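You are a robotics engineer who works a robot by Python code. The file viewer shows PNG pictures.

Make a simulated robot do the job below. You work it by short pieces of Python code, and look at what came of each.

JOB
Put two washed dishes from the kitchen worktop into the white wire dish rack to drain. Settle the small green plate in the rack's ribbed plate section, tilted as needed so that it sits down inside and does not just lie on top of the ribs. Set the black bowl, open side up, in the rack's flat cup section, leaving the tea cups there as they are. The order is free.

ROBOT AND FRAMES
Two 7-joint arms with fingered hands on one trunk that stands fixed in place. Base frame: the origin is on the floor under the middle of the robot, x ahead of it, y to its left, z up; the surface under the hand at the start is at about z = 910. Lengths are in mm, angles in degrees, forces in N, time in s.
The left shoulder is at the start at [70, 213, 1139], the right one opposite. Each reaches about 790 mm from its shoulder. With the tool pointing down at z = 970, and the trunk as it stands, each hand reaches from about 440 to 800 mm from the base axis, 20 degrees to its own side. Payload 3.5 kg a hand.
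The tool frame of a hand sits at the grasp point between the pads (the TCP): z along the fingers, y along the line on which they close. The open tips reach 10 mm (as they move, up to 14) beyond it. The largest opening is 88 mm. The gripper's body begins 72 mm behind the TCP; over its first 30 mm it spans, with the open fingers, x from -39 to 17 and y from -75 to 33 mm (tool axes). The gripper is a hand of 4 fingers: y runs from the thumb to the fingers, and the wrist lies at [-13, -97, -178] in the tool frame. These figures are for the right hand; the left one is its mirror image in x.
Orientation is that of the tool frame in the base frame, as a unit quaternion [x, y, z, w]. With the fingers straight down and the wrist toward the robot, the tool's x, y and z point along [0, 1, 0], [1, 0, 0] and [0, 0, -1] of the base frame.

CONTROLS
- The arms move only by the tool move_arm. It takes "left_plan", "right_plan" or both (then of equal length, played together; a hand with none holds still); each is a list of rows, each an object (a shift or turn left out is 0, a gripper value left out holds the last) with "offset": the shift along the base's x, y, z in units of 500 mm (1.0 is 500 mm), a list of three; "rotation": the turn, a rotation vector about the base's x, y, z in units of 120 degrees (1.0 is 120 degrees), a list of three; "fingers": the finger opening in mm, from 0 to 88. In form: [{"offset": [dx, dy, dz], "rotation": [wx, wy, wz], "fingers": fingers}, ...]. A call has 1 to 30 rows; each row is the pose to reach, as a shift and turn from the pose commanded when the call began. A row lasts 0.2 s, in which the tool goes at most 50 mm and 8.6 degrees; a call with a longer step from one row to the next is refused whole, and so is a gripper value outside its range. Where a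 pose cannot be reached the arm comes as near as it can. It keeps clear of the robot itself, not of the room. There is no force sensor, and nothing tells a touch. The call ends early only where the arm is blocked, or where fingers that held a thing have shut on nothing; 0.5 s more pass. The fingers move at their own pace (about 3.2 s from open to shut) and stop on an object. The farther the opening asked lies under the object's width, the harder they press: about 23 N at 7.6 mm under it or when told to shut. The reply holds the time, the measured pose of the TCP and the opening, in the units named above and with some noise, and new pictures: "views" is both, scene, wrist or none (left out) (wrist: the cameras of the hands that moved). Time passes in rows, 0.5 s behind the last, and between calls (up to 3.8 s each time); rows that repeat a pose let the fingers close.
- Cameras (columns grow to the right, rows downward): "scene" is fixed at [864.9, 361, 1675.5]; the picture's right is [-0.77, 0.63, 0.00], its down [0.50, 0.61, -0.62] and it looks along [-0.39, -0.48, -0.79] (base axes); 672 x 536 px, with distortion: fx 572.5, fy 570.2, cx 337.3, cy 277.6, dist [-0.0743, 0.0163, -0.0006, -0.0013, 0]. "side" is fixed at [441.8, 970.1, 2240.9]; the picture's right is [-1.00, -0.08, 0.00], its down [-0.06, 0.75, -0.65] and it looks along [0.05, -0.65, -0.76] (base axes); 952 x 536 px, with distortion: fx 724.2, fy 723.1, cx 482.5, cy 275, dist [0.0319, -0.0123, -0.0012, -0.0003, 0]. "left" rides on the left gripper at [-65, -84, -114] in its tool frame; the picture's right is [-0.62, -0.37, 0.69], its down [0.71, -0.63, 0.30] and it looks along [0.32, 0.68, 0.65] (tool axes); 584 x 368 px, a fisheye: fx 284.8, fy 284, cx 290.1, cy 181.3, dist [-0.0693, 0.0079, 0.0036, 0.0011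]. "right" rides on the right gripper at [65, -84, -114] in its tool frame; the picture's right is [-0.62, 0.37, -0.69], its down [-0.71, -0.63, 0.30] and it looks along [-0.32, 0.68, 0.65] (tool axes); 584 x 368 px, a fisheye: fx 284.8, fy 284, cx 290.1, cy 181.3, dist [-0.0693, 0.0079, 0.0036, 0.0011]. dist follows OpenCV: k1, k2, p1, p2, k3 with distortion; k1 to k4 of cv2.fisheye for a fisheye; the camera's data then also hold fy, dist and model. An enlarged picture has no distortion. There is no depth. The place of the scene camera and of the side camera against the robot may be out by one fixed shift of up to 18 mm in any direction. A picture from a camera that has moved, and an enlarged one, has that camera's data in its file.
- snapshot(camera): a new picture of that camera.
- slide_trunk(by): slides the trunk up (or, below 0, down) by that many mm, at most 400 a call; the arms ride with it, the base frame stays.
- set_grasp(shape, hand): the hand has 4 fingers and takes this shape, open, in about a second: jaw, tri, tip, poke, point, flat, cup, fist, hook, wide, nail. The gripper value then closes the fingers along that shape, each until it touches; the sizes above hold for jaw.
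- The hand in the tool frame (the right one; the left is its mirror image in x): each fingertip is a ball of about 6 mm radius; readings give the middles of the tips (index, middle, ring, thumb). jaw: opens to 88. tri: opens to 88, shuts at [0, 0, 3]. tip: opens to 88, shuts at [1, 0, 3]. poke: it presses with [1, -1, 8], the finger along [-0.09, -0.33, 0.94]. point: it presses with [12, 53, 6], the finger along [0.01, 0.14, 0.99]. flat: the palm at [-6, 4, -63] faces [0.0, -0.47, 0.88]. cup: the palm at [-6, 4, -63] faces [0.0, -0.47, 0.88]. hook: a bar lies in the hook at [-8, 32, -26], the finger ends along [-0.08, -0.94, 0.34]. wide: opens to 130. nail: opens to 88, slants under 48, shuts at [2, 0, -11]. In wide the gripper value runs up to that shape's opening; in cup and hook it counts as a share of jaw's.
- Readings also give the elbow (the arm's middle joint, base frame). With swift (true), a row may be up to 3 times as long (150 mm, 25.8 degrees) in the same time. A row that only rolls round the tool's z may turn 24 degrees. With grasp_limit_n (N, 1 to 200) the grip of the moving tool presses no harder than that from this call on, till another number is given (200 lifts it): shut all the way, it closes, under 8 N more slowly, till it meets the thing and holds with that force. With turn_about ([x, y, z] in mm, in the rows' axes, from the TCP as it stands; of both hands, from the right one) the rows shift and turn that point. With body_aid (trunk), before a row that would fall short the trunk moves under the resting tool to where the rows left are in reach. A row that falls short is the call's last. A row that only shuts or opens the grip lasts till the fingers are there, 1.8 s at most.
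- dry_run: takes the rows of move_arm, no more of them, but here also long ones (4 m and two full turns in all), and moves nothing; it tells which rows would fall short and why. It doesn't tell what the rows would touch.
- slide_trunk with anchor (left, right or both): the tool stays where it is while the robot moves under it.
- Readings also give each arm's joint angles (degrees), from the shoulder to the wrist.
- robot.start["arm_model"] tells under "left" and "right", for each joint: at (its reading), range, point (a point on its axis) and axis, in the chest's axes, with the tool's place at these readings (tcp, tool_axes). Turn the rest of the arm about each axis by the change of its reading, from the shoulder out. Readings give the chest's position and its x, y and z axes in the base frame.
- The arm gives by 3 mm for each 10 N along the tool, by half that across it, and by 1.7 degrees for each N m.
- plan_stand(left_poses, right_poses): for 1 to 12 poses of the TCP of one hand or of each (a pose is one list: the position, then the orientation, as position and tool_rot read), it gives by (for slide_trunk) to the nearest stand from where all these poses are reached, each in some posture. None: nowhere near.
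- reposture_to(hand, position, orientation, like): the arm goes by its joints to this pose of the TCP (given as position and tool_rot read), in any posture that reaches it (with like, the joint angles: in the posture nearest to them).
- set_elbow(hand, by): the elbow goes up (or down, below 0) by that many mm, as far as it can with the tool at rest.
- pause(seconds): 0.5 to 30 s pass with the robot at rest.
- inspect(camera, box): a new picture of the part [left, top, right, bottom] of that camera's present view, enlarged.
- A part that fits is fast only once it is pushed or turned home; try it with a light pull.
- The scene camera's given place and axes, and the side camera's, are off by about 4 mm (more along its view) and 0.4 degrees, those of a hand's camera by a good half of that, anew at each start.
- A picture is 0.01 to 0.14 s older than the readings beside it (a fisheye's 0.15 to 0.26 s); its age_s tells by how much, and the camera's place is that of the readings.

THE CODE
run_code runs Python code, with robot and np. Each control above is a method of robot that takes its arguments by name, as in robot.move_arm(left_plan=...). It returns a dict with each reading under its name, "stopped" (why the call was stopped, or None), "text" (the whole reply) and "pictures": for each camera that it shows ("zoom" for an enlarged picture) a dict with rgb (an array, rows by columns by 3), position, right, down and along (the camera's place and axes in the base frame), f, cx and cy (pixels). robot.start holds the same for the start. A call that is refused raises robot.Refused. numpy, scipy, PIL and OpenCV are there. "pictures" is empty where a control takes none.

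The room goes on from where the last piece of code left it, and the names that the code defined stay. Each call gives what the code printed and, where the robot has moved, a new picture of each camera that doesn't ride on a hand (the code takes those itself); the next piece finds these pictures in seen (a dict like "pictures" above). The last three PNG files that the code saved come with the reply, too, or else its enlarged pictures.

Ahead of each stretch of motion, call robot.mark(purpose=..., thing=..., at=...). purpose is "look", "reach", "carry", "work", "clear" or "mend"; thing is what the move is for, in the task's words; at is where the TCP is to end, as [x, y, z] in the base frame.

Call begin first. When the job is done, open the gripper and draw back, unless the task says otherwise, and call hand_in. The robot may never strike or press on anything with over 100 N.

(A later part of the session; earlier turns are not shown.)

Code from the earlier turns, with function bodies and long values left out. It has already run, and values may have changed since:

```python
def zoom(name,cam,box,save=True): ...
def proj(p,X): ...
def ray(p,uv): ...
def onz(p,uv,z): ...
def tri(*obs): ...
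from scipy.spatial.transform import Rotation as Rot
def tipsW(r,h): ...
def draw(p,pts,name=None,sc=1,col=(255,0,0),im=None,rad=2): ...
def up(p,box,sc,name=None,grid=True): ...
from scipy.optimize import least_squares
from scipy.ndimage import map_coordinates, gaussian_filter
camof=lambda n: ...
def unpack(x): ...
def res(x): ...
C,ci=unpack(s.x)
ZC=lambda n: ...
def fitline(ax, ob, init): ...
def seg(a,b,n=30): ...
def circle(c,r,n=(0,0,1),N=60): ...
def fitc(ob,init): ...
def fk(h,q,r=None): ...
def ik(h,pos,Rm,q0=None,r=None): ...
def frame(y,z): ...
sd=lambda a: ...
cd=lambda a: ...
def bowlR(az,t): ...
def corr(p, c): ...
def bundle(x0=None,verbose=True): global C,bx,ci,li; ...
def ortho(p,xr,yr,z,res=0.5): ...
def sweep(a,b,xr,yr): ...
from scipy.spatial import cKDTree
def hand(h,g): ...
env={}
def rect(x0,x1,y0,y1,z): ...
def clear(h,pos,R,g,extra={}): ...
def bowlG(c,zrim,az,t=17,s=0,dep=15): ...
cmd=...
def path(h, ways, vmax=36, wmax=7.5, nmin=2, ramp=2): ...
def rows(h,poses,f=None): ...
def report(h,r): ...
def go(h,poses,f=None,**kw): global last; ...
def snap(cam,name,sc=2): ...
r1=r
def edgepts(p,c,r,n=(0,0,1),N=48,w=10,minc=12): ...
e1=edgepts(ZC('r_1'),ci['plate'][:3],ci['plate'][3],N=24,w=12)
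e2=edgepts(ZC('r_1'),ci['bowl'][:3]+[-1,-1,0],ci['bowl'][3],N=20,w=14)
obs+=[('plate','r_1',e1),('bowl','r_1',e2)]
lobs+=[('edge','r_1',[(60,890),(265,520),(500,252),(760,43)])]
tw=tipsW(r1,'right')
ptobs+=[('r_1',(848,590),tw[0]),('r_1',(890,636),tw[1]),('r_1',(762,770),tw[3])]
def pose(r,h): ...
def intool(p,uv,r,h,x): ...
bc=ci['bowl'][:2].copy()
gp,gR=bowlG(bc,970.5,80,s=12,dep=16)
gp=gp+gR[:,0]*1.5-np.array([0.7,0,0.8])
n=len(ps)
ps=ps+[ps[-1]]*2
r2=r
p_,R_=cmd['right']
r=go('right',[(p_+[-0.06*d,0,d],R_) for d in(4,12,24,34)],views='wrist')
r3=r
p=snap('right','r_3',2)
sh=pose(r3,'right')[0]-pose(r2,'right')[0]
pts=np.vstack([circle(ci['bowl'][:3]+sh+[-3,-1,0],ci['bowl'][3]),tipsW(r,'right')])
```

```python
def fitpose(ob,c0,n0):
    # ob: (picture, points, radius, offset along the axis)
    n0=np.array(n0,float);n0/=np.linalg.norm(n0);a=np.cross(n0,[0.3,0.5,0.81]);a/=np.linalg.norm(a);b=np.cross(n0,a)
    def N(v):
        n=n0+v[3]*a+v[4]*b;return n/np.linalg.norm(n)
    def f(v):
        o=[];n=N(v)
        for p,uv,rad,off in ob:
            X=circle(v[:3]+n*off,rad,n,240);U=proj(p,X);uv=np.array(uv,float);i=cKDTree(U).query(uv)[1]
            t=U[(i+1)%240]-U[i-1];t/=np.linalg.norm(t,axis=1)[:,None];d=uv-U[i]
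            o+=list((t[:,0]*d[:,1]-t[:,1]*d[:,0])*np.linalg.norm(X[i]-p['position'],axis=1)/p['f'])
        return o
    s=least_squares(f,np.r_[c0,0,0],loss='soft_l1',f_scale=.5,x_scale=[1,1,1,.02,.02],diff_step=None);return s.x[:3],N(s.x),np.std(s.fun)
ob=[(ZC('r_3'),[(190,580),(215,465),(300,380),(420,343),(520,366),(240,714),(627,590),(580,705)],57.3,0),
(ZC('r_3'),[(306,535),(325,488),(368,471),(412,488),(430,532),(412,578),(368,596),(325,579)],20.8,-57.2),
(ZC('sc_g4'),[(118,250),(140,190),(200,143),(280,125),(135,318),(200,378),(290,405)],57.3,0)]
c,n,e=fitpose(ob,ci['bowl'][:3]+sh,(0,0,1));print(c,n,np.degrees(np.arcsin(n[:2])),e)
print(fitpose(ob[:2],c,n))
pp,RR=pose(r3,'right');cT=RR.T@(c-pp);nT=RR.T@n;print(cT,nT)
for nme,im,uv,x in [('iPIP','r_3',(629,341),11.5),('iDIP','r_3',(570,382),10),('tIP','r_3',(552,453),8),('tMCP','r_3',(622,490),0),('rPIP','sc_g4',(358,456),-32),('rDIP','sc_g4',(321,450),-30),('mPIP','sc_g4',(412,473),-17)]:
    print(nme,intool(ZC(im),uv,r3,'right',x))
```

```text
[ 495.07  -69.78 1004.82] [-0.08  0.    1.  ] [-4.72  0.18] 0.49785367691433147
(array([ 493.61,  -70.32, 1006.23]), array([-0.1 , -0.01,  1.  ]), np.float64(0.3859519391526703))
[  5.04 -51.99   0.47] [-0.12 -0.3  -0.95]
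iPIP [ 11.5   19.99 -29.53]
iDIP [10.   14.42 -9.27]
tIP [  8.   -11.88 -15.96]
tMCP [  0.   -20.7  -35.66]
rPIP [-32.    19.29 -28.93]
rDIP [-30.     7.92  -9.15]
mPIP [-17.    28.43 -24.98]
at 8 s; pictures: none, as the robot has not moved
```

```python
def hand(h,g):
    S=[];k=min(g,29)/29;k2=max(0,g-29)/59
    def cap(n,a,b,r,r2=None):
        for p,rr in zip(np.linspace(a,b,8),np.linspace(r,r2 or r,8)):S.append((n,p,rr))
    L=lambda a,b,c:np.array(a)+k*(np.array(b)-a)+k2*(np.array(c)-np.array(b))
    def chain(n,*p):
        for a,b,r in zip(p[:-1],p[1:],[(8,8),(8,7),(7,6.3)]):cap(n,a,b,*r)
    chain('index',(7,25,-65),L((5,22,-29),(5,41,-25),(5,38,-30)),L((4,15,-9),(4,33,-4),(4,44,-10)),(5,g/2+6,3.5))
    chain('mid',(-10,28,-66),L((-10,29,-25),(-10,44,-29),(-10,54,-34)),L((-10,15,-6),(-10,31,-7),(-10,54,-10)),(-9,g/2+6,2.5))
    chain('ring',(-29,24,-68),L((-26,21,-29),(-26,37,-33),(-26,45,-35)),L((-24,10,-9),(-24,30,-12),(-24,50,-12)),(-23,g/2+6,0))
    m=L((0,-21,-36),(0,-32,-39),(0,-37,-38));ip=L((0,-13,-16),(0,-28,-15),(0,-45,-16))
    cap('thumb',(5,-24,-78),m,13,9);cap('thumb',m,ip,8);cap('thumb',ip,(0,-g/2-6.5,2.5),7.5,6.5)
    for x in(5,-10,-26):cap('palm',(x,20,-70),(x,-45,-115),14)
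    S+=[('wrist',np.array((-13,-55,-125.)),40),('wrist',np.array((-13,-97,-178.)),50),('cam',np.array((68,-92,-122.)),22)]
    p=np.array([s[1] for s in S])
    if h=='left':p[:,0]*=-1
    return [s[0] for s in S],p,np.array([s[2] for s in S])
def align(a,b):
    a=np.array(a,float)/np.linalg.norm(a);b=np.array(b,float)/np.linalg.norm(b);v=np.cross(a,b)
    return Rot.from_rotvec(v/max(np.linalg.norm(v),1e-9)*np.arccos(np.clip(a@b,-1,1))).as_matrix()
Rz=lambda a:Rot.from_euler('z',a,degrees=True).as_matrix();Ry=lambda a:Rot.from_euler('y',a,degrees=True).as_matrix();Rx=lambda a:Rot.from_euler('x',a,degrees=True).as_matrix()
Rlev=align(RR@nT,(0,0,1))@RR
def bowlpose(c,yaw,lean=0):
    R=Ry(-lean)@Rz(yaw)@Rlev;return np.array(c)-R@cT,R
bprof=[(57.3,0),(55.5,-8),(53.5,-15.5),(50.5,-23),(47,-30.5),(42,-38),(36,-44.5),(30,-52),(24,-60.5)]
def bowlpts(p,R):return np.vstack([circle(p+R@cT+R@nT*o,r,R@nT,90) for r,o in bprof])
def oclear(X):return {k:round(float(cKDTree(E).query(X)[0].min()-rr),1) for k,(E,rr) in env.items()}
for yaw in(-20,-25,-30,-35):
    fp=bowlpose((646,-164.5,993),yaw,1)
    print(yaw,fp[0],ik('right',*fp),clear('right',*fp,2),clear('right',*fp,14),oclear(bowlpts(*fp)))
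yaw=-27
hov=bowlpose((646,-162,1062),yaw,4)
ps=path('right',[bowlpose((492,-72,1135),-4,7),bowlpose((646,-162,1138),yaw,10),hov],vmax=26)
for p,R in ps:print(p.round(),ik('right',p,R),min(oclear(bowlpts(p,R)).values()),min(v[1] for v in clear('right',p,R,2).values()))
print(robot.dry_run(right_plan=rows('right',ps+[bowlpose((646,-164.5,993),yaw,1)]))['text'])
```

```text
-20 [ 674.5  -123.04  978.96] (array([110.4,  -1.4,  20.2,  34.3,  11. , -59.3, -69.3]), np.float64(0.0)) {'racktop': ('cam', 54), 'rackmid': ('thumb', 79), 'rackbot': ('index', 91), 'ribs': ('ring', 16), 'cups': ('index', -2)} {'racktop': ('cam', 54), 'rackmid': ('thumb', 76), 'rackbot': ('thumb', 90), 'ribs': ('ring', 11), 'cups': ('index', -3)} {'racktop': 37.0, 'rackmid': 4.1, 'rackbot': 27.7, 'ribs': 34.9, 'cups': 11.2}
-25 [ 678.01 -125.66  979.02] (array([110. ,  -2. ,  19.3,  33.2,  11.9, -58.7, -65.1]), np.float64(0.0)) {'racktop': ('cam', 54), 'rackmid': ('thumb', 82), 'rackbot': ('thumb', 94), 'ribs': ('ring', 12), 'cups': ('index', 5)} {'racktop': ('cam', 54), 'rackmid': ('thumb', 79), 'rackbot': ('thumb', 92), 'ribs': ('ring', 9), 'cups': ('index', 5)} {'racktop': 37.0, 'rackmid': 4.1, 'rackbot': 27.7, 'ribs': 34.9, 'cups': 11.2}
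-30 [ 681.27 -128.57  979.08] (array([109.5,  -2.5,  18.3,  32. ,  12.6, -58.3, -60.9]), np.float64(0.0)) {'racktop': ('cam', 54), 'rackmid': ('ring', 81), 'rackbot': ('ring', 92), 'ribs': ('ring', 5), 'cups': ('index', 12)} {'racktop': ('cam', 54), 'rackmid': ('thumb', 78), 'rackbot': ('thumb', 90), 'ribs': ('ring', 5), 'cups': ('index', 12)} {'racktop': 37.0, 'rackmid': 4.1, 'rackbot': 27.7, 'ribs': 34.9, 'cups': 11.2}
-35 [ 684.27 -131.76  979.13] (array([109. ,  -3. ,  17.1,  30.8,  13.3, -58. , -56.5]), np.float64(0.0)) {'racktop': ('cam', 54), 'rackmid': ('ring', 76), 'rackbot': ('ring', 88), 'ribs': ('ring', 1), 'cups': ('index', 20)} {'racktop': ('cam', 54), 'rackmid': ('thumb', 76), 'rackbot': ('thumb', 88), 'ribs': ('ring', -2), 'cups': ('index', 20)} {'racktop': 37.0, 'rackmid': 4.1, 'rackbot': 27.7, 'ribs': 34.9, 'cups': 11.2}
[509. -21. 999.] (array([136.8,   6.3,  41.2,  94.5,  22.5, -29. , -76.5]), np.float64(0.0)) 26.4 33
[ 510.  -22. 1016.] (array([138.7,   6.6,  41.7,  94. ,  23.1, -30.9, -75.9]), np.float64(0.0)) 21.7 32
[ 513.  -25. 1041.] (array([141.2,   6.9,  42. ,  92.5,  23.9, -33.9, -75.1]), np.float64(0.0)) 24.3 33
[ 519.  -29. 1066.] (array([143.3,   7. ,  41.8,  90.1,  24.6, -37.2, -74.5]), np.float64(0.0)) 28.5 40
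[ 530.  -35. 1089.] (array([144.6,   6.7,  41. ,  86.6,  25.1, -40.4, -74.1]), np.float64(0.0)) 33.2 54
[ 545.  -45. 1107.] (array([145. ,   6.1,  39.4,  82. ,  25.2, -43.5, -73.8]), np.float64(0.0)) 33.0 66
[ 564.  -56. 1119.] (array([144.1,   5.1,  37.1,  76.6,  24.9, -46.2, -73.4]), np.float64(0.0)) 37.8 72
[ 586.  -69. 1125.] (array([142.2,   4. ,  34.5,  70.7,  24.2, -48.4, -72.8]), np.float64(0.0)) 40.4 76
[ 608.  -82. 1126.] (array([139.4,   2.9,  31.7,  64.5,  23.1, -50.5, -71.9]), np.float64(0.0)) 37.7 82
[ 630.  -95. 1123.] (array([135.8,   1.5,  28.7,  57.4,  21.5, -53. , -70.6]), np.float64(0.0)) 34.0 89
[ 651. -107. 1115.] (array([131.2,   0.1,  25.4,  49.6,  19.2, -55.9, -68.5]), np.float64(0.0)) 35.3 95
[ 668. -117. 1098.] (array([125.8,  -1.2,  22.1,  41.8,  16.5, -58.9, -65.9]), np.float64(0.0)) 34.7 81
[ 678. -123. 1075.] (array([120.8,  -2.1,  19.8,  36. ,  14. , -61.1, -63.7]), np.float64(0.0)) 25.4 61
[ 680. -124. 1058.] (array([118.1,  -2.4,  19. ,  33.9,  13. , -61.9, -62.8]), np.float64(0.0)) 17.3 47
[ 680. -124. 1050.] (array([117. ,  -2.5,  18.8,  33.2,  12.6, -62. , -62.6]), np.float64(0.0)) 13.6 40
every row is in reach
right fingertips at the last pose, as now bent (base frame): [[680.0, -121.0, 974.0], [690.0, -130.0, 979.0], [698.0, -140.0, 983.0], [676.0, -130.0, 979.0]]
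at 8 s; pictures: scene, side
```

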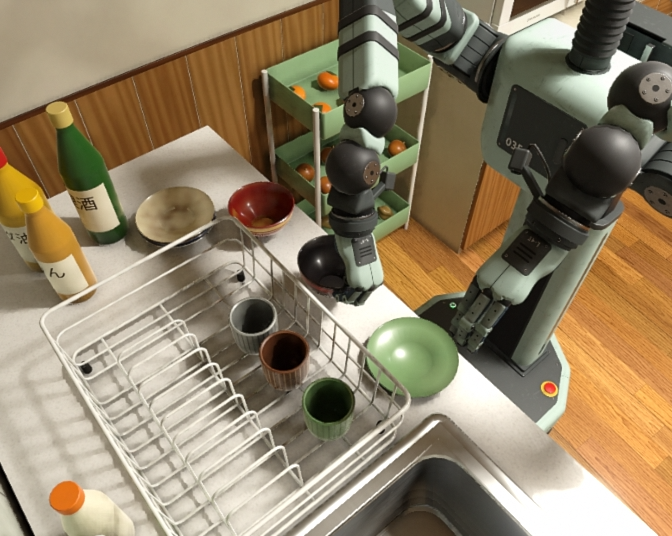

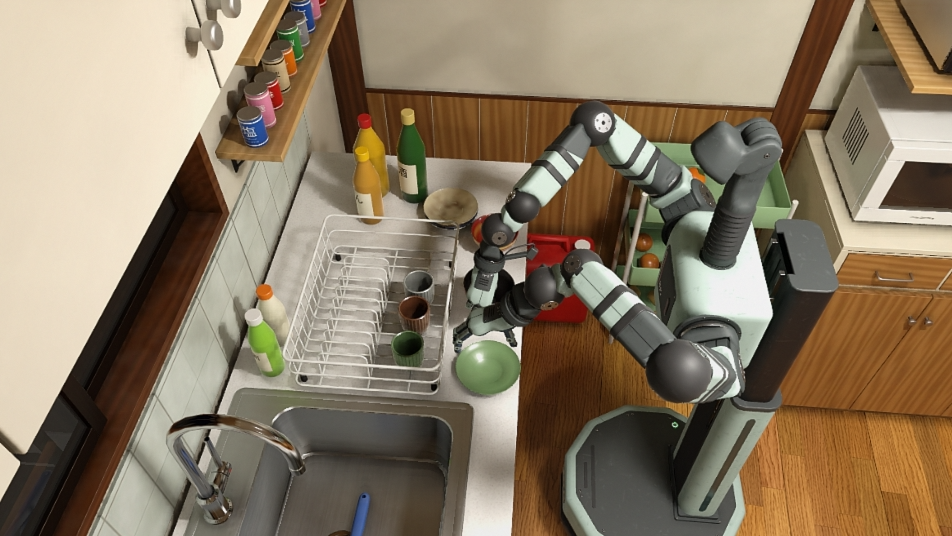

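```python
r=go('right',ps,views='wrist');r4=r
pp,RR=pose(r4,'right')
pts=np.vstack([circle(pp+RR@cT,57.3,RR@nT),circle(ci['grey'][:3],ci['grey'][3]),env['racktop'][0][::4],env['rackmid'][0][::4],tipsW(r,'right')])
draw(snap('right','r_4',2),pts,'t1.png',rad=1)
zoom('sc_g5','scene',[135,190,295,345],False);draw(ZC('sc_g5'),pts,'t2.png',rad=1);
zoom('sd_g5','side',[370,200,480,310],False);draw(ZC('sd_g5'),pts,'t3.png',rad=1);
```

```text
right stopped None t 12.5 pos [ 679.7 -123.5 1049.5] err [-0.33  0.79 -0.31] rot err [-0.17 -0.22  0.06] gap 0.0 
 tips [[4.8, 7.1, 3.5], [-8.9, 4.1, 3.5], [-22.6, -0.1, -0.1], [0.0, -4.5, 2.5]] q [116.5, -2.7, 27.1, 31.2, 30.3, -60.5, -77.7] chest [4.1, 0.8, 1137.7]
sc_g5 (538, 672, 3) {'position': array([ 864.9,  361. , 1675.5]), 'right': array([-0.77,  0.63,  0.  ]), 'down': array([ 0.5 ,  0.61, -0.62]), 'along': array([-0.39, -0.48, -0.79]), 'f': 1958.8, 'cx': 757.6, 'cy': 303.6, 'age_s': 0.068}
sd_g5 (537, 952, 3) {'position': array([ 441.8,  970.1, 2240.9]), 'right': array([-1.  , -0.08,  0.  ]), 'down': array([-0.06,  0.75, -0.65]), 'along': array([ 0.05, -0.65, -0.76]), 'f': 3528.9, 'cx': 756.0, 'cy': 365.7, 'age_s': 0.107}
at 13 s; pictures: scene, side, t1.png, t2.png, t3.png
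```

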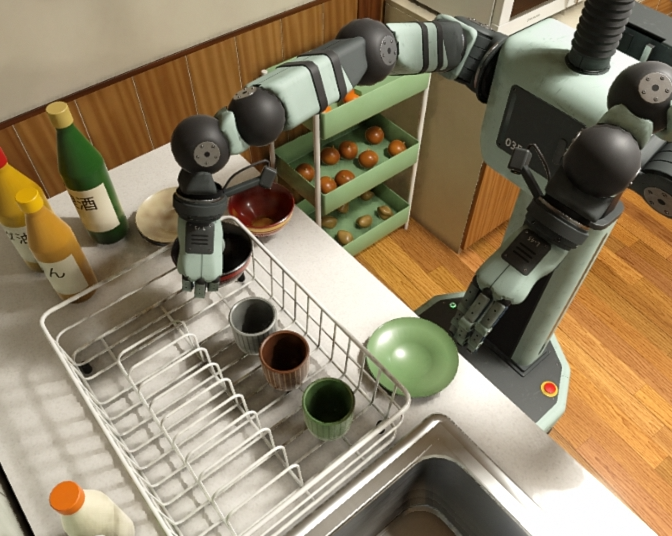

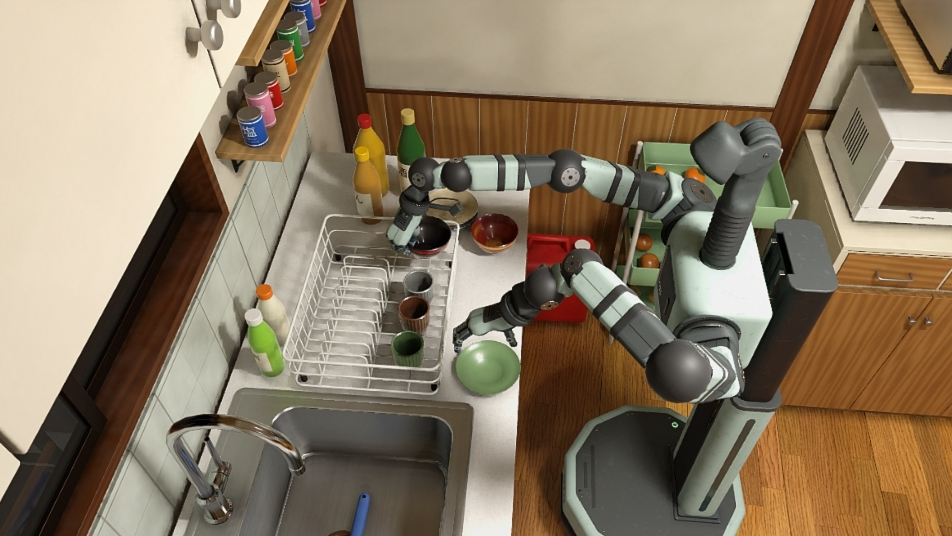

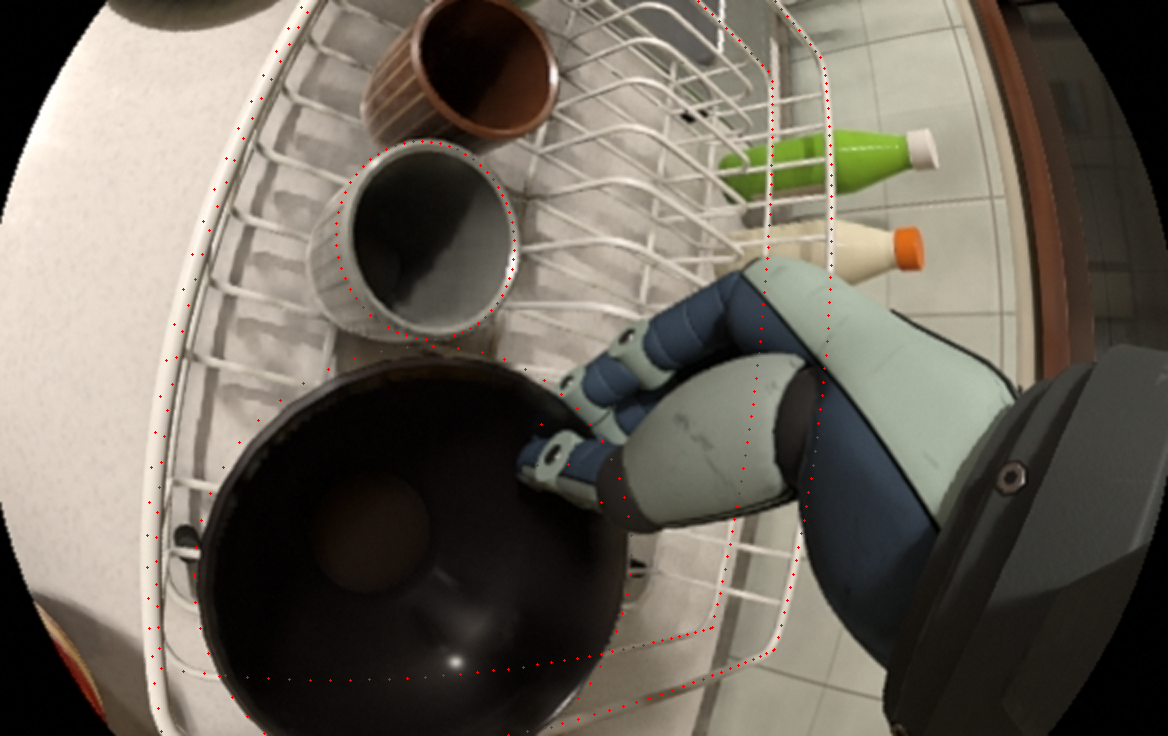

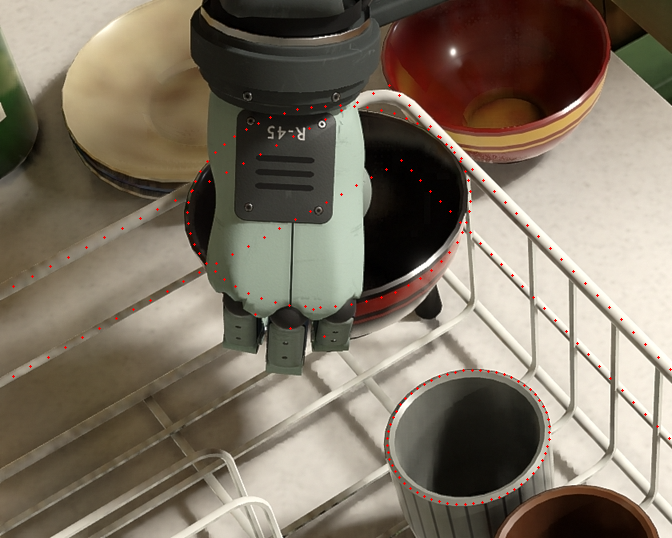

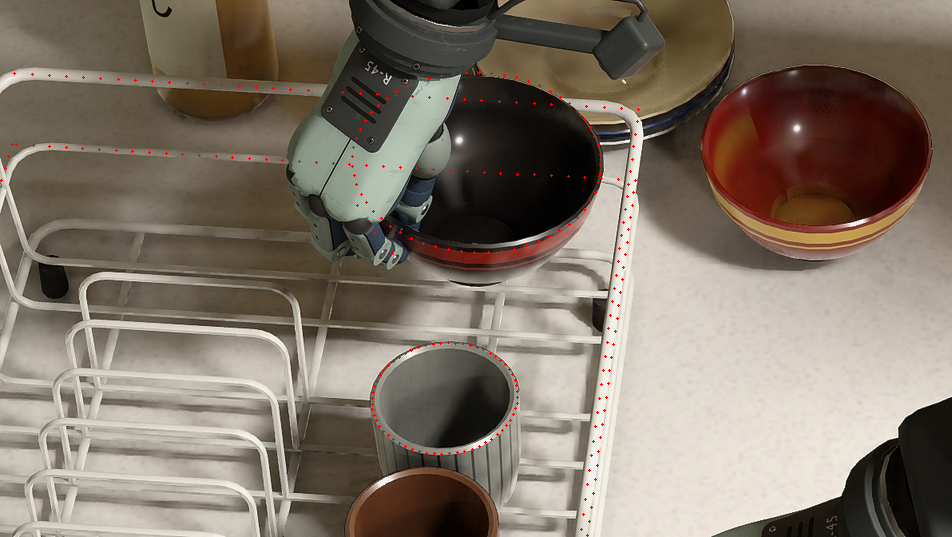

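```python
ob=[(ZC('r_4'),[(197,585),(222,475),(310,392),(430,353),(520,370),(248,718),(628,570),(580,700)],57.3,0),
(ZC('sc_g5'),[(184,215),(195,175),(380,111),(440,140),(468,195),(440,258),(370,289),(197,255)],57.3,0),
(ZC('sd_g5'),[(490,75),(560,96),(603,160),(570,222),(495,248),(430,239)],57.3,0)]
c,n,e=fitpose(ob,pp+RR@cT,RR@nT);print(c,n,np.degrees(np.arcsin(n[:2])),e,pp+RR@cT,RR@nT)
print(fitpose(ob[1:],c,n))
cT=RR.T@(c-pp);nT=RR.T@n;print(cT,nT)
Rlev=align(RR@nT,(0,0,1))@RR
for yaw in(2,0,-2):
    fp=bowlpose((646,-164,993),yaw,0)
    print(yaw,fp[0],ik('right',*fp),clear('right',*fp,2),clear('right',*fp,14),oclear(bowlpts(*fp)))
draw(ZC('sd_g5'),bowlpts(pp,RR),'t3.png',rad=1,sc=2);
```

```text
[ 645.79 -162.98 1061.25] [-0.09 -0.03  1.  ] [-5.12 -1.44] 0.7432075351688665 [ 645.67 -161.21 1061.67] [-0.07  0.    1.  ]
(array([ 645.04, -165.05, 1058.95]), array([-0.08, -0.03,  1.  ]), np.float64(0.6958503309077986))
[  4.05 -53.18   1.42] [-0.12 -0.33 -0.94]
2 [ 677.3  -123.75  977.28] (array([106.6,  -4.3,  15.3,  26. ,   8.6, -64.4, -61.6]), np.float64(0.0)) {'racktop': ('cam', 55), 'rackmid': ('thumb', 82), 'rackbot': ('thumb', 92), 'ribs': ('ring', 12), 'cups': ('index', 3)} {'racktop': ('cam', 55), 'rackmid': ('thumb', 79), 'rackbot': ('thumb', 91), 'ribs': ('ring', 7), 'cups': ('index', 3)} {'racktop': 37.1, 'rackmid': 4.6, 'rackbot': 28.1, 'ribs': 34.7, 'cups': 10.6}
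0 [ 678.69 -124.86  977.28] (array([106.2,  -4.5,  14.6,  25.1,   8.5, -64.6, -59.5]), np.float64(0.0)) {'racktop': ('cam', 55), 'rackmid': ('thumb', 83), 'rackbot': ('thumb', 93), 'ribs': ('ring', 10), 'cups': ('index', 6)} {'racktop': ('cam', 55), 'rackmid': ('thumb', 80), 'rackbot': ('thumb', 91), 'ribs': ('ring', 7), 'cups': ('index', 6)} {'racktop': 37.1, 'rackmid': 4.6, 'rackbot': 28.1, 'ribs': 34.7, 'cups': 10.6}
-2 [ 680.03 -126.03  977.28] (array([105.7,  -4.7,  13.9,  24.1,   8.3, -64.7, -57.4]), np.float64(0.0)) {'racktop': ('cam', 55), 'rackmid': ('ring', 84), 'rackbot': ('ring', 94), 'ribs': ('ring', 7), 'cups': ('index', 9)} {'racktop': ('cam', 55), 'rackmid': ('thumb', 81), 'rackbot': ('thumb', 91), 'ribs': ('ring', 7), 'cups': ('index', 9)} {'racktop': 37.1, 'rackmid': 4.6, 'rackbot': 28.1, 'ribs': 34.7, 'cups': 10.6}
at 13 s; pictures: t3.png
```

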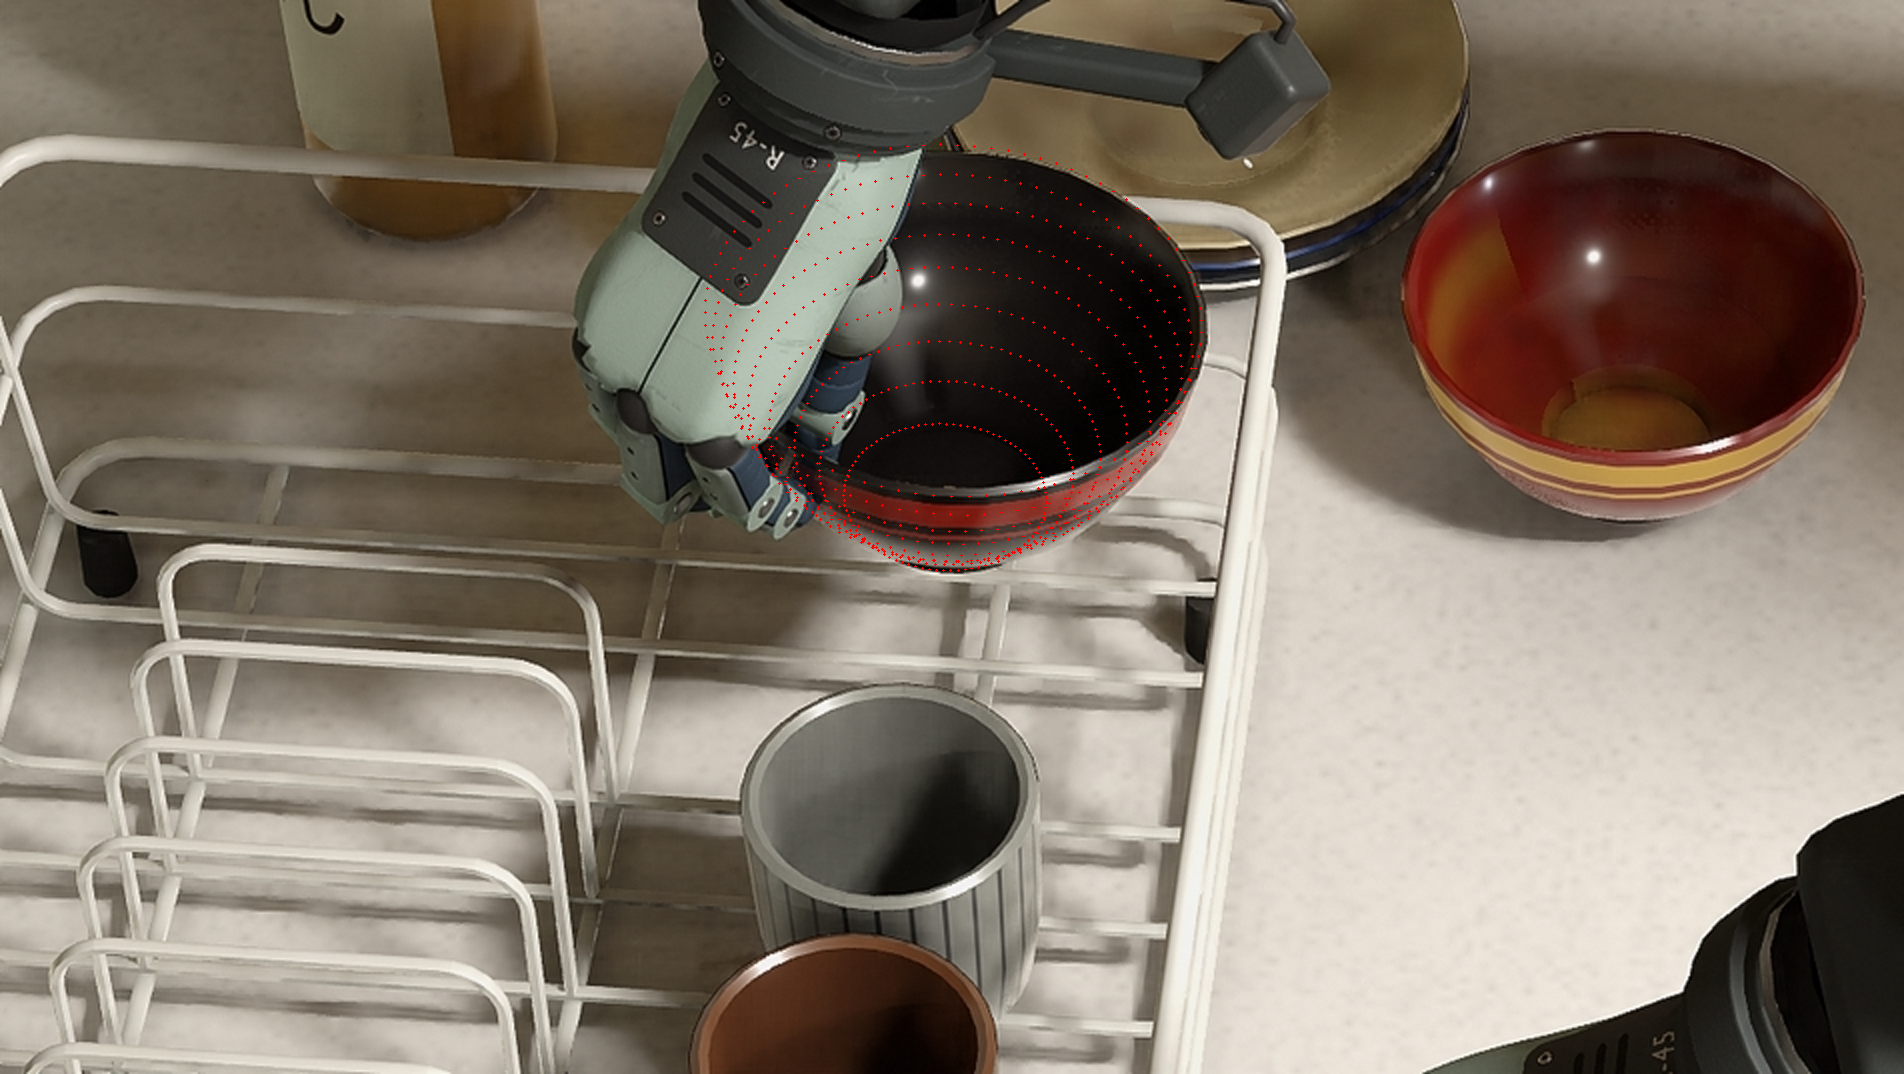

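```python
fp=bowlpose((646.5,-163,992.5),-1,0.5)
ps=path('right',[bowlpose((646.5,-162,1030),-1,1),fp],vmax=12,ramp=2)
r=go('right',ps,views='wrist');r5=r
pp,RR=pose(r5,'right')
pts=np.vstack([circle(pp+RR@cT,57.3,RR@nT),circle(ci['grey'][:3],ci['grey'][3]),env['racktop'][0][::4],env['rackmid'][0][::4],tipsW(r,'right')])
draw(snap('right','r_5',2),pts,'t1.png',rad=1)
zoom('sc_g6','scene',[150,210,290,345],False);draw(ZC('sc_g6'),pts,'t2.png',rad=1);
zoom('sd_g6','side',[370,215,480,305],False);draw(ZC('sd_g6'),pts,'t3.png',rad=1);
```

```text
right stopped None t 14.7 pos [ 680.5 -122.5  980.2] err [0.5  1.94 3.13] rot err [ 0.21 -0.37  0.21] gap 0.0 
 tips [[4.0, 5.6, 4.1], [-8.9, 4.1, 3.5], [-23.1, 0.5, -1.1], [0.0, -4.5, 2.5]] q [107.2, -4.8, 22.6, 25.7, 25.2, -61.7, -73.4] chest [3.2, 1.3, 1137.2]
sc_g6 (538, 672, 3) {'position': array([ 864.9,  361. , 1675.5]), 'right': array([-0.77,  0.63,  0.  ]), 'down': array([ 0.5 ,  0.61, -0.62]), 'along': array([-0.39, -0.48, -0.79]), 'f': 2252.3, 'cx': 800.3, 'cy': 268.9, 'age_s': 0.126}
sd_g6 (537, 952, 3) {'position': array([ 441.8,  970.1, 2240.9]), 'right': array([-1.  , -0.08,  0.  ]), 'down': array([-0.06,  0.75, -0.65]), 'along': array([ 0.05, -0.65, -0.76]), 'f': 4315.2, 'cx': 818.4, 'cy': 357.7, 'age_s': 0.097}
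at 15 s; pictures: scene, side, t1.png, t2.png, t3.png
```

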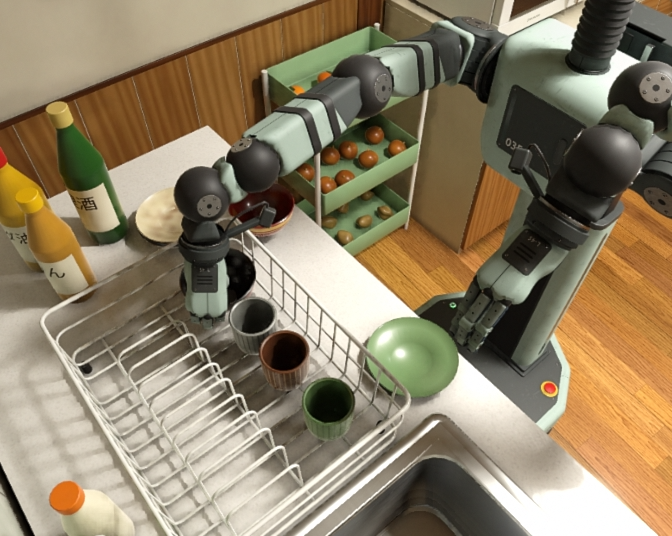

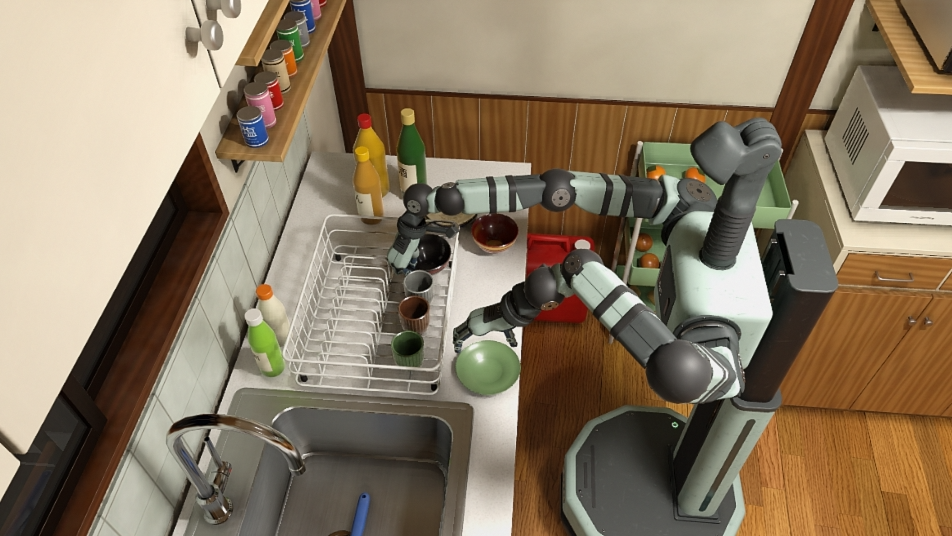

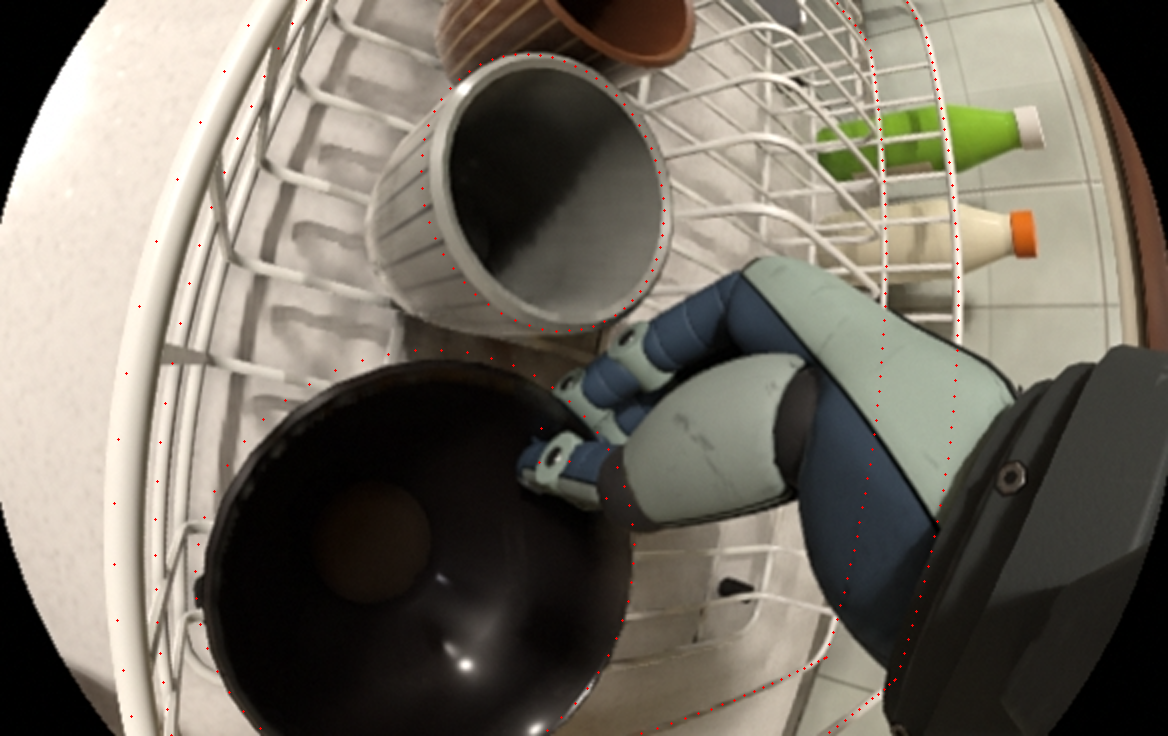

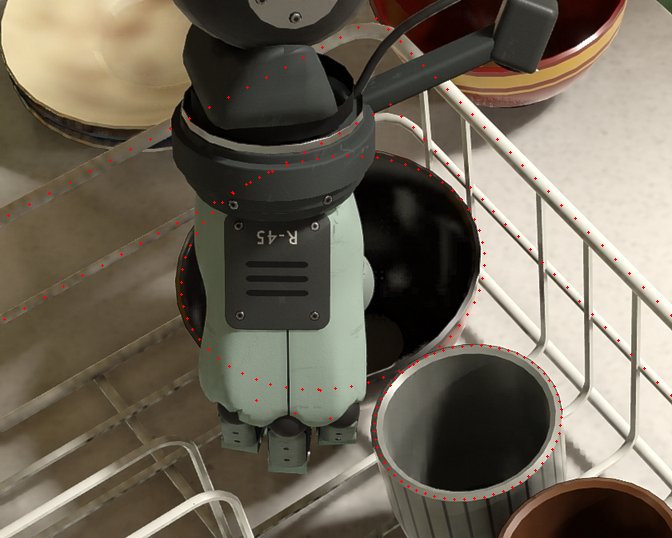

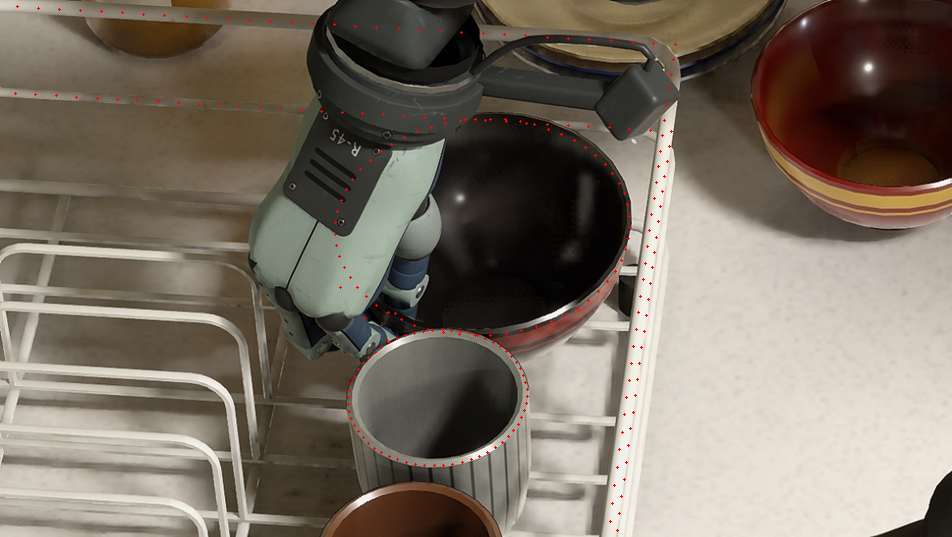

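```python
ob=[(ZC('r_5'),[(204,590),(228,482),(315,398),(435,359),(525,376),(250,718),(632,575),(585,703)],57.3,0),
(ZC('sc_g6'),[(177,280),(188,233),(385,152),(445,178),(481,250),(455,322),(385,368),(190,335)],57.3,0),
(ZC('sd_g6'),[(495,111),(580,137),(631,220),(590,300),(495,334),(420,326)],57.3,0)]
for o in(ob,ob[1:]):
    c,n,e=fitpose(o,pp+RR@cT,RR@nT);print(c,np.degrees(np.arcsin(n[:2])),e,'foot',c-n*60.5)
lobs+=[('f119','r_5',[(240,367),(300,379)]),('f119','r_4',[(220,366),(280,378)]),('mymin','r_5',[(700,714),(770,684)]),('txmin','r_5',[(122,500),(160,270),(250,45),(135,700)]),('txmin','r_4',[(152,500),(180,290),(270,70)])]
for k in['r_4','r_5']:
    obs+=[('grey',k,edgepts(ZC(k),ci['grey'][:3],ci['grey'][3]+.3,N=12,w=6,minc=4))]
bundle(verbose=False)
zoom('r_z5','right',[60,230,420,368]);
```

```text
[ 647.91 -162.76  996.45] [0.55 1.7 ] 1.0231474593355054 foot [ 647.32 -164.56  935.98]
[ 646.74 -164.64  994.14] [0.24 2.03] 0.9580933111367905 foot [ 646.48 -166.78  933.68]
[-5.91 -4.85 -2.37]
{'scene': array([ 3.78, -5.37,  5.98,  0.17,  0.81, -0.13]), 'side': array([ 5.1 , -2.02,  6.77, -0.09,  0.38, -0.02]), 'left': array([-1.46, -0.32,  0.15,  0.01,  0.25, -0.01]), 'right': array([ 0.01,  3.29,  0.36, -0.14, -0.09,  0.01])}
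{'plate': array([483.81,  99.3 , 930.47,  69.67]), 'bowl': array([504.41, -72.86, 970.32,  57.32]), 'grey': array([ 650.86,  -63.27, 1006.34,   33.23]), 'brown': array([ 651.1 ,   11.49, 1006.44,   33.56]), 'green': array([ 651.45,  105.94, 1007.64,   32.91])}
{'edge': array([413.04, 901.54]), 'tymin': array([-229.3, 1032.3]), 'txmin': array([ 577.67, 1032.24]), 'txmax': array([ 891.28, 1032.19]), 'tymax': array([ 183.  , 1032.18]), 'mymin': array([-222.35,  990.01]), 'rib0': array([-123.3 , 1007.78]), 'rib9': array([ 144.67, 1007.79]), 'long3': array([646.39, 928.04]), 'long2': array([730.79, 928.02]), 'f169': array([-170.96,  930.11]), 'f199': array([-200.54,  930.07]), 'f119': array([-118.16,  930.18])}
[-0.53 -0.06]
1.3125966566632896
r_z5 (584, 584, 3) {'position': array([ 588.6, -113.3, 1106.2]), 'right': array([0.77, 0.17, 0.61]), 'down': array([ 0.21, -0.98,  0.01]), 'along': array([ 0.6 ,  0.12, -0.79]), 'f': 264.7, 'cx': 416.8, 'cy': 98.9, 'age_s': 0.194}
at 15 s; pictures: r_z5.png
```

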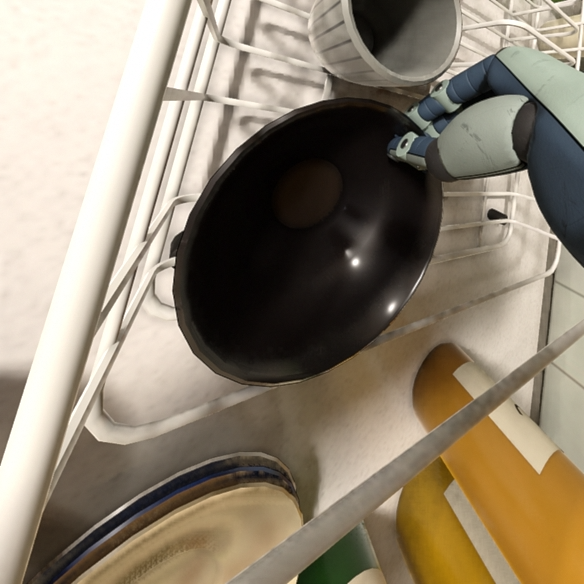

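```python
robot.mark(purpose='clear',thing='black bowl',at=[560,-220,1160])
r=go('right',[cmd['right']],[16],views='wrist');r6=r
pts=np.vstack([circle(c,57.3,n),circle(ci['grey'][:3],ci['grey'][3]),tipsW(r,'right')])
draw(snap('right','r_6',2),pts,'t1.png',rad=1)
zoom('sc_g7','scene',[150,210,290,345],False);draw(ZC('sc_g7'),pts,'t2.png',rad=1);
zoom('sd_g7','side',[370,215,480,305],False);draw(ZC('sd_g7'),pts,'t3.png',rad=1);
```

```text
right stopped None t 16.1 pos [ 679.7 -124.2  977.6] err [-0.3   0.24  0.53] rot err [ 0.03 -0.19  0.18] gap 17.6 
 tips [[4.6, 13.9, 3.2], [-8.7, 13.2, 3.2], [-23.4, 14.4, 0.7], [0.2, -15.2, 2.0]] q [107.1, -4.7, 22.6, 25.8, 25.3, -61.6, -73.4] chest [3.9, 1.7, 1137.7]
sc_g7 (538, 672, 3) {'position': array([ 864.9,  361. , 1675.5]), 'right': array([-0.77,  0.63,  0.  ]), 'down': array([ 0.5 ,  0.61, -0.62]), 'along': array([-0.39, -0.48, -0.79]), 'f': 2252.3, 'cx': 800.3, 'cy': 268.9, 'age_s': 0.119}
sd_g7 (537, 952, 3) {'position': array([ 441.8,  970.1, 2240.9]), 'right': array([-1.  , -0.08,  0.  ]), 'down': array([-0.06,  0.75, -0.65]), 'along': array([ 0.05, -0.65, -0.76]), 'f': 4315.2, 'cx': 818.4, 'cy': 357.7, 'age_s': 0.091}
at 16 s; pictures: scene, side, t1.png, t2.png, t3.png
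```

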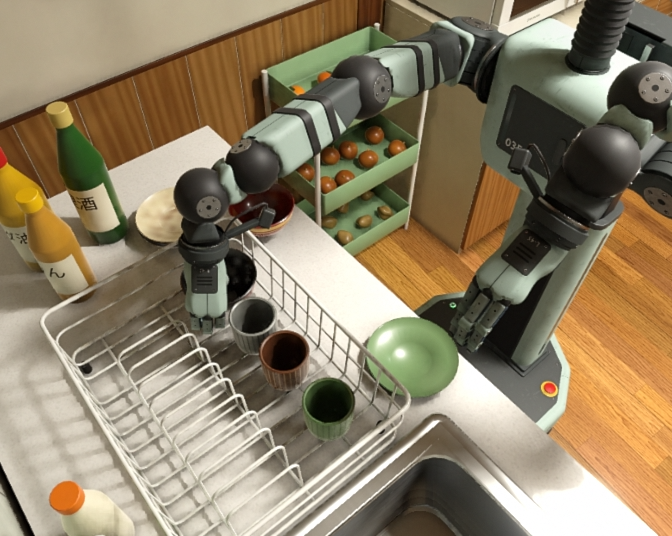

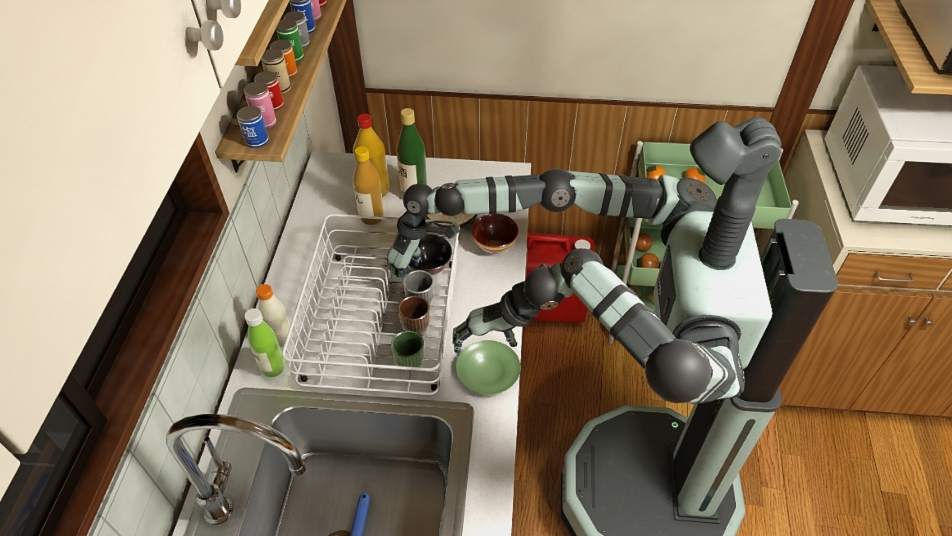

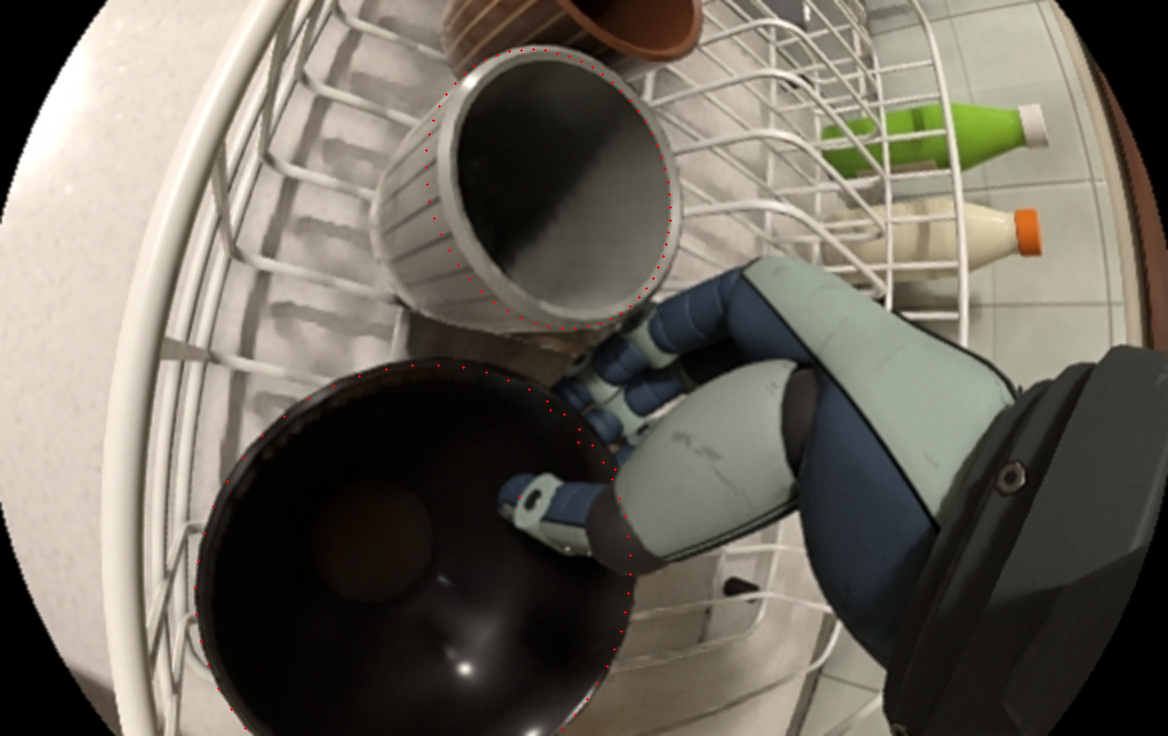

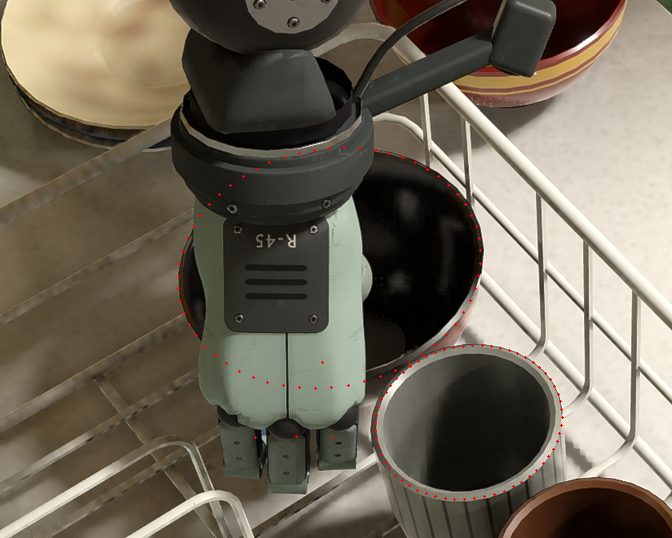

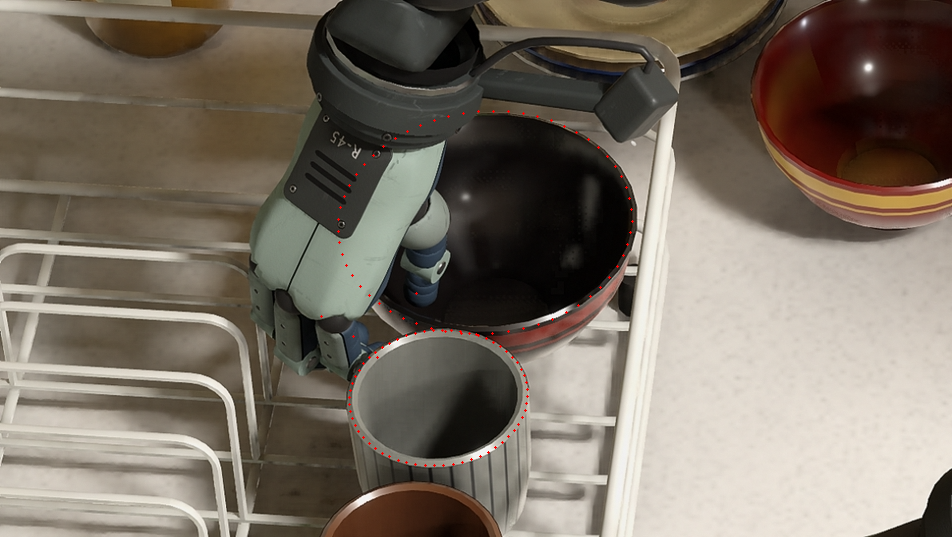

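```python
bfin=np.array([645.5,-164.5,994.5])
env['bowl']=(np.vstack([circle(bfin+[0,0,o],r_-1.5,N=120) for r_,o in bprof]),1.5)
p_,R_=cmd['right']
ps=path('right',[(p_+[2,1,45],R_),(p_+[-8,-8,150],Ry(-5)@R_),(np.array([560,-220,1160]),Ry(-8)@R_)],vmax=30)
fs=[16 if p[2]<1045 else 88 for p,_ in ps]
for d in(0,8,16,24,32):print(clear('right',p_+np.array([2,1,45])*d/45,R_,17))
print([p.round().tolist() for p,_ in ps])
ok=min(min(v[1] for v in clear('right',p,R,17).values()) for p,R in ps);print(ok)
if ok>=1:
    r=go('right',ps,fs,views='wrist');r7=r
    draw(snap('right','r_7',2),circle(bfin,57.3),'t1.png',rad=1)
    zoom('sc_g8','scene',[150,210,290,345],False);draw(ZC('sc_g8'),circle(bfin,57.3),'t2.png',rad=1);
```

```text
{'racktop': ('cam', 54), 'rackmid': ('thumb', 80), 'rackbot': ('thumb', 92), 'ribs': ('ring', 5), 'cups': ('index', 8), 'bowl': ('thumb', 6)}
{'racktop': ('cam', 62), 'rackmid': ('thumb', 81), 'rackbot': ('thumb', 96), 'ribs': ('ring', 6), 'cups': ('index', 9), 'bowl': ('index', 6)}
{'racktop': ('cam', 70), 'rackmid': ('thumb', 82), 'rackbot': ('thumb', 101), 'ribs': ('ring', 9), 'cups': ('index', 11), 'bowl': ('index', 4)}
{'racktop': ('cam', 78), 'rackmid': ('thumb', 83), 'rackbot': ('thumb', 106), 'ribs': ('ring', 11), 'cups': ('index', 12), 'bowl': ('index', 3)}
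{'racktop': ('thumb', 81), 'rackmid': ('thumb', 85), 'rackbot': ('thumb', 111), 'ribs': ('ring', 14), 'cups': ('index', 14), 'bowl': ('index', 4)}
[[680.0, -124.0, 986.0], [681.0, -124.0, 1005.0], [680.0, -125.0, 1033.0], [678.0, -127.0, 1060.0], [674.0, -130.0, 1087.0], [661.0, -141.0, 1109.0], [642.0, -155.0, 1124.0], [623.0, -171.0, 1136.0], [602.0, -187.0, 1145.0], [581.0, -203.0, 1153.0], [567.0, -214.0, 1158.0], [560.0, -220.0, 1160.0]]
2
right stopped None t 19.1 pos [ 559.1 -221.2 1160.3] err [-0.9 -1.2  0.3] rot err [-0.37  0.2   0.03] gap 87.1 
 tips [[4.8, 45.7, 2.2], [-9.8, 50.3, 3.3], [-22.5, 49.9, -0.6], [0.3, -50.4, 0.5]] q [149.8, 22.4, 36.7, 77.2, 48.3, -46.1, -87.8] chest [4.4, 0.0, 1138.7]
sc_g8 (538, 672, 3) {'position': array([ 864.9,  361. , 1675.5]), 'right': array([-0.77,  0.63,  0.  ]), 'down': array([ 0.5 ,  0.61, -0.62]), 'along': array([-0.39, -0.48, -0.79]), 'f': 2252.3, 'cx': 800.3, 'cy': 268.9, 'age_s': 0.113}
at 19 s; pictures: scene, side, t1.png, t2.png
```

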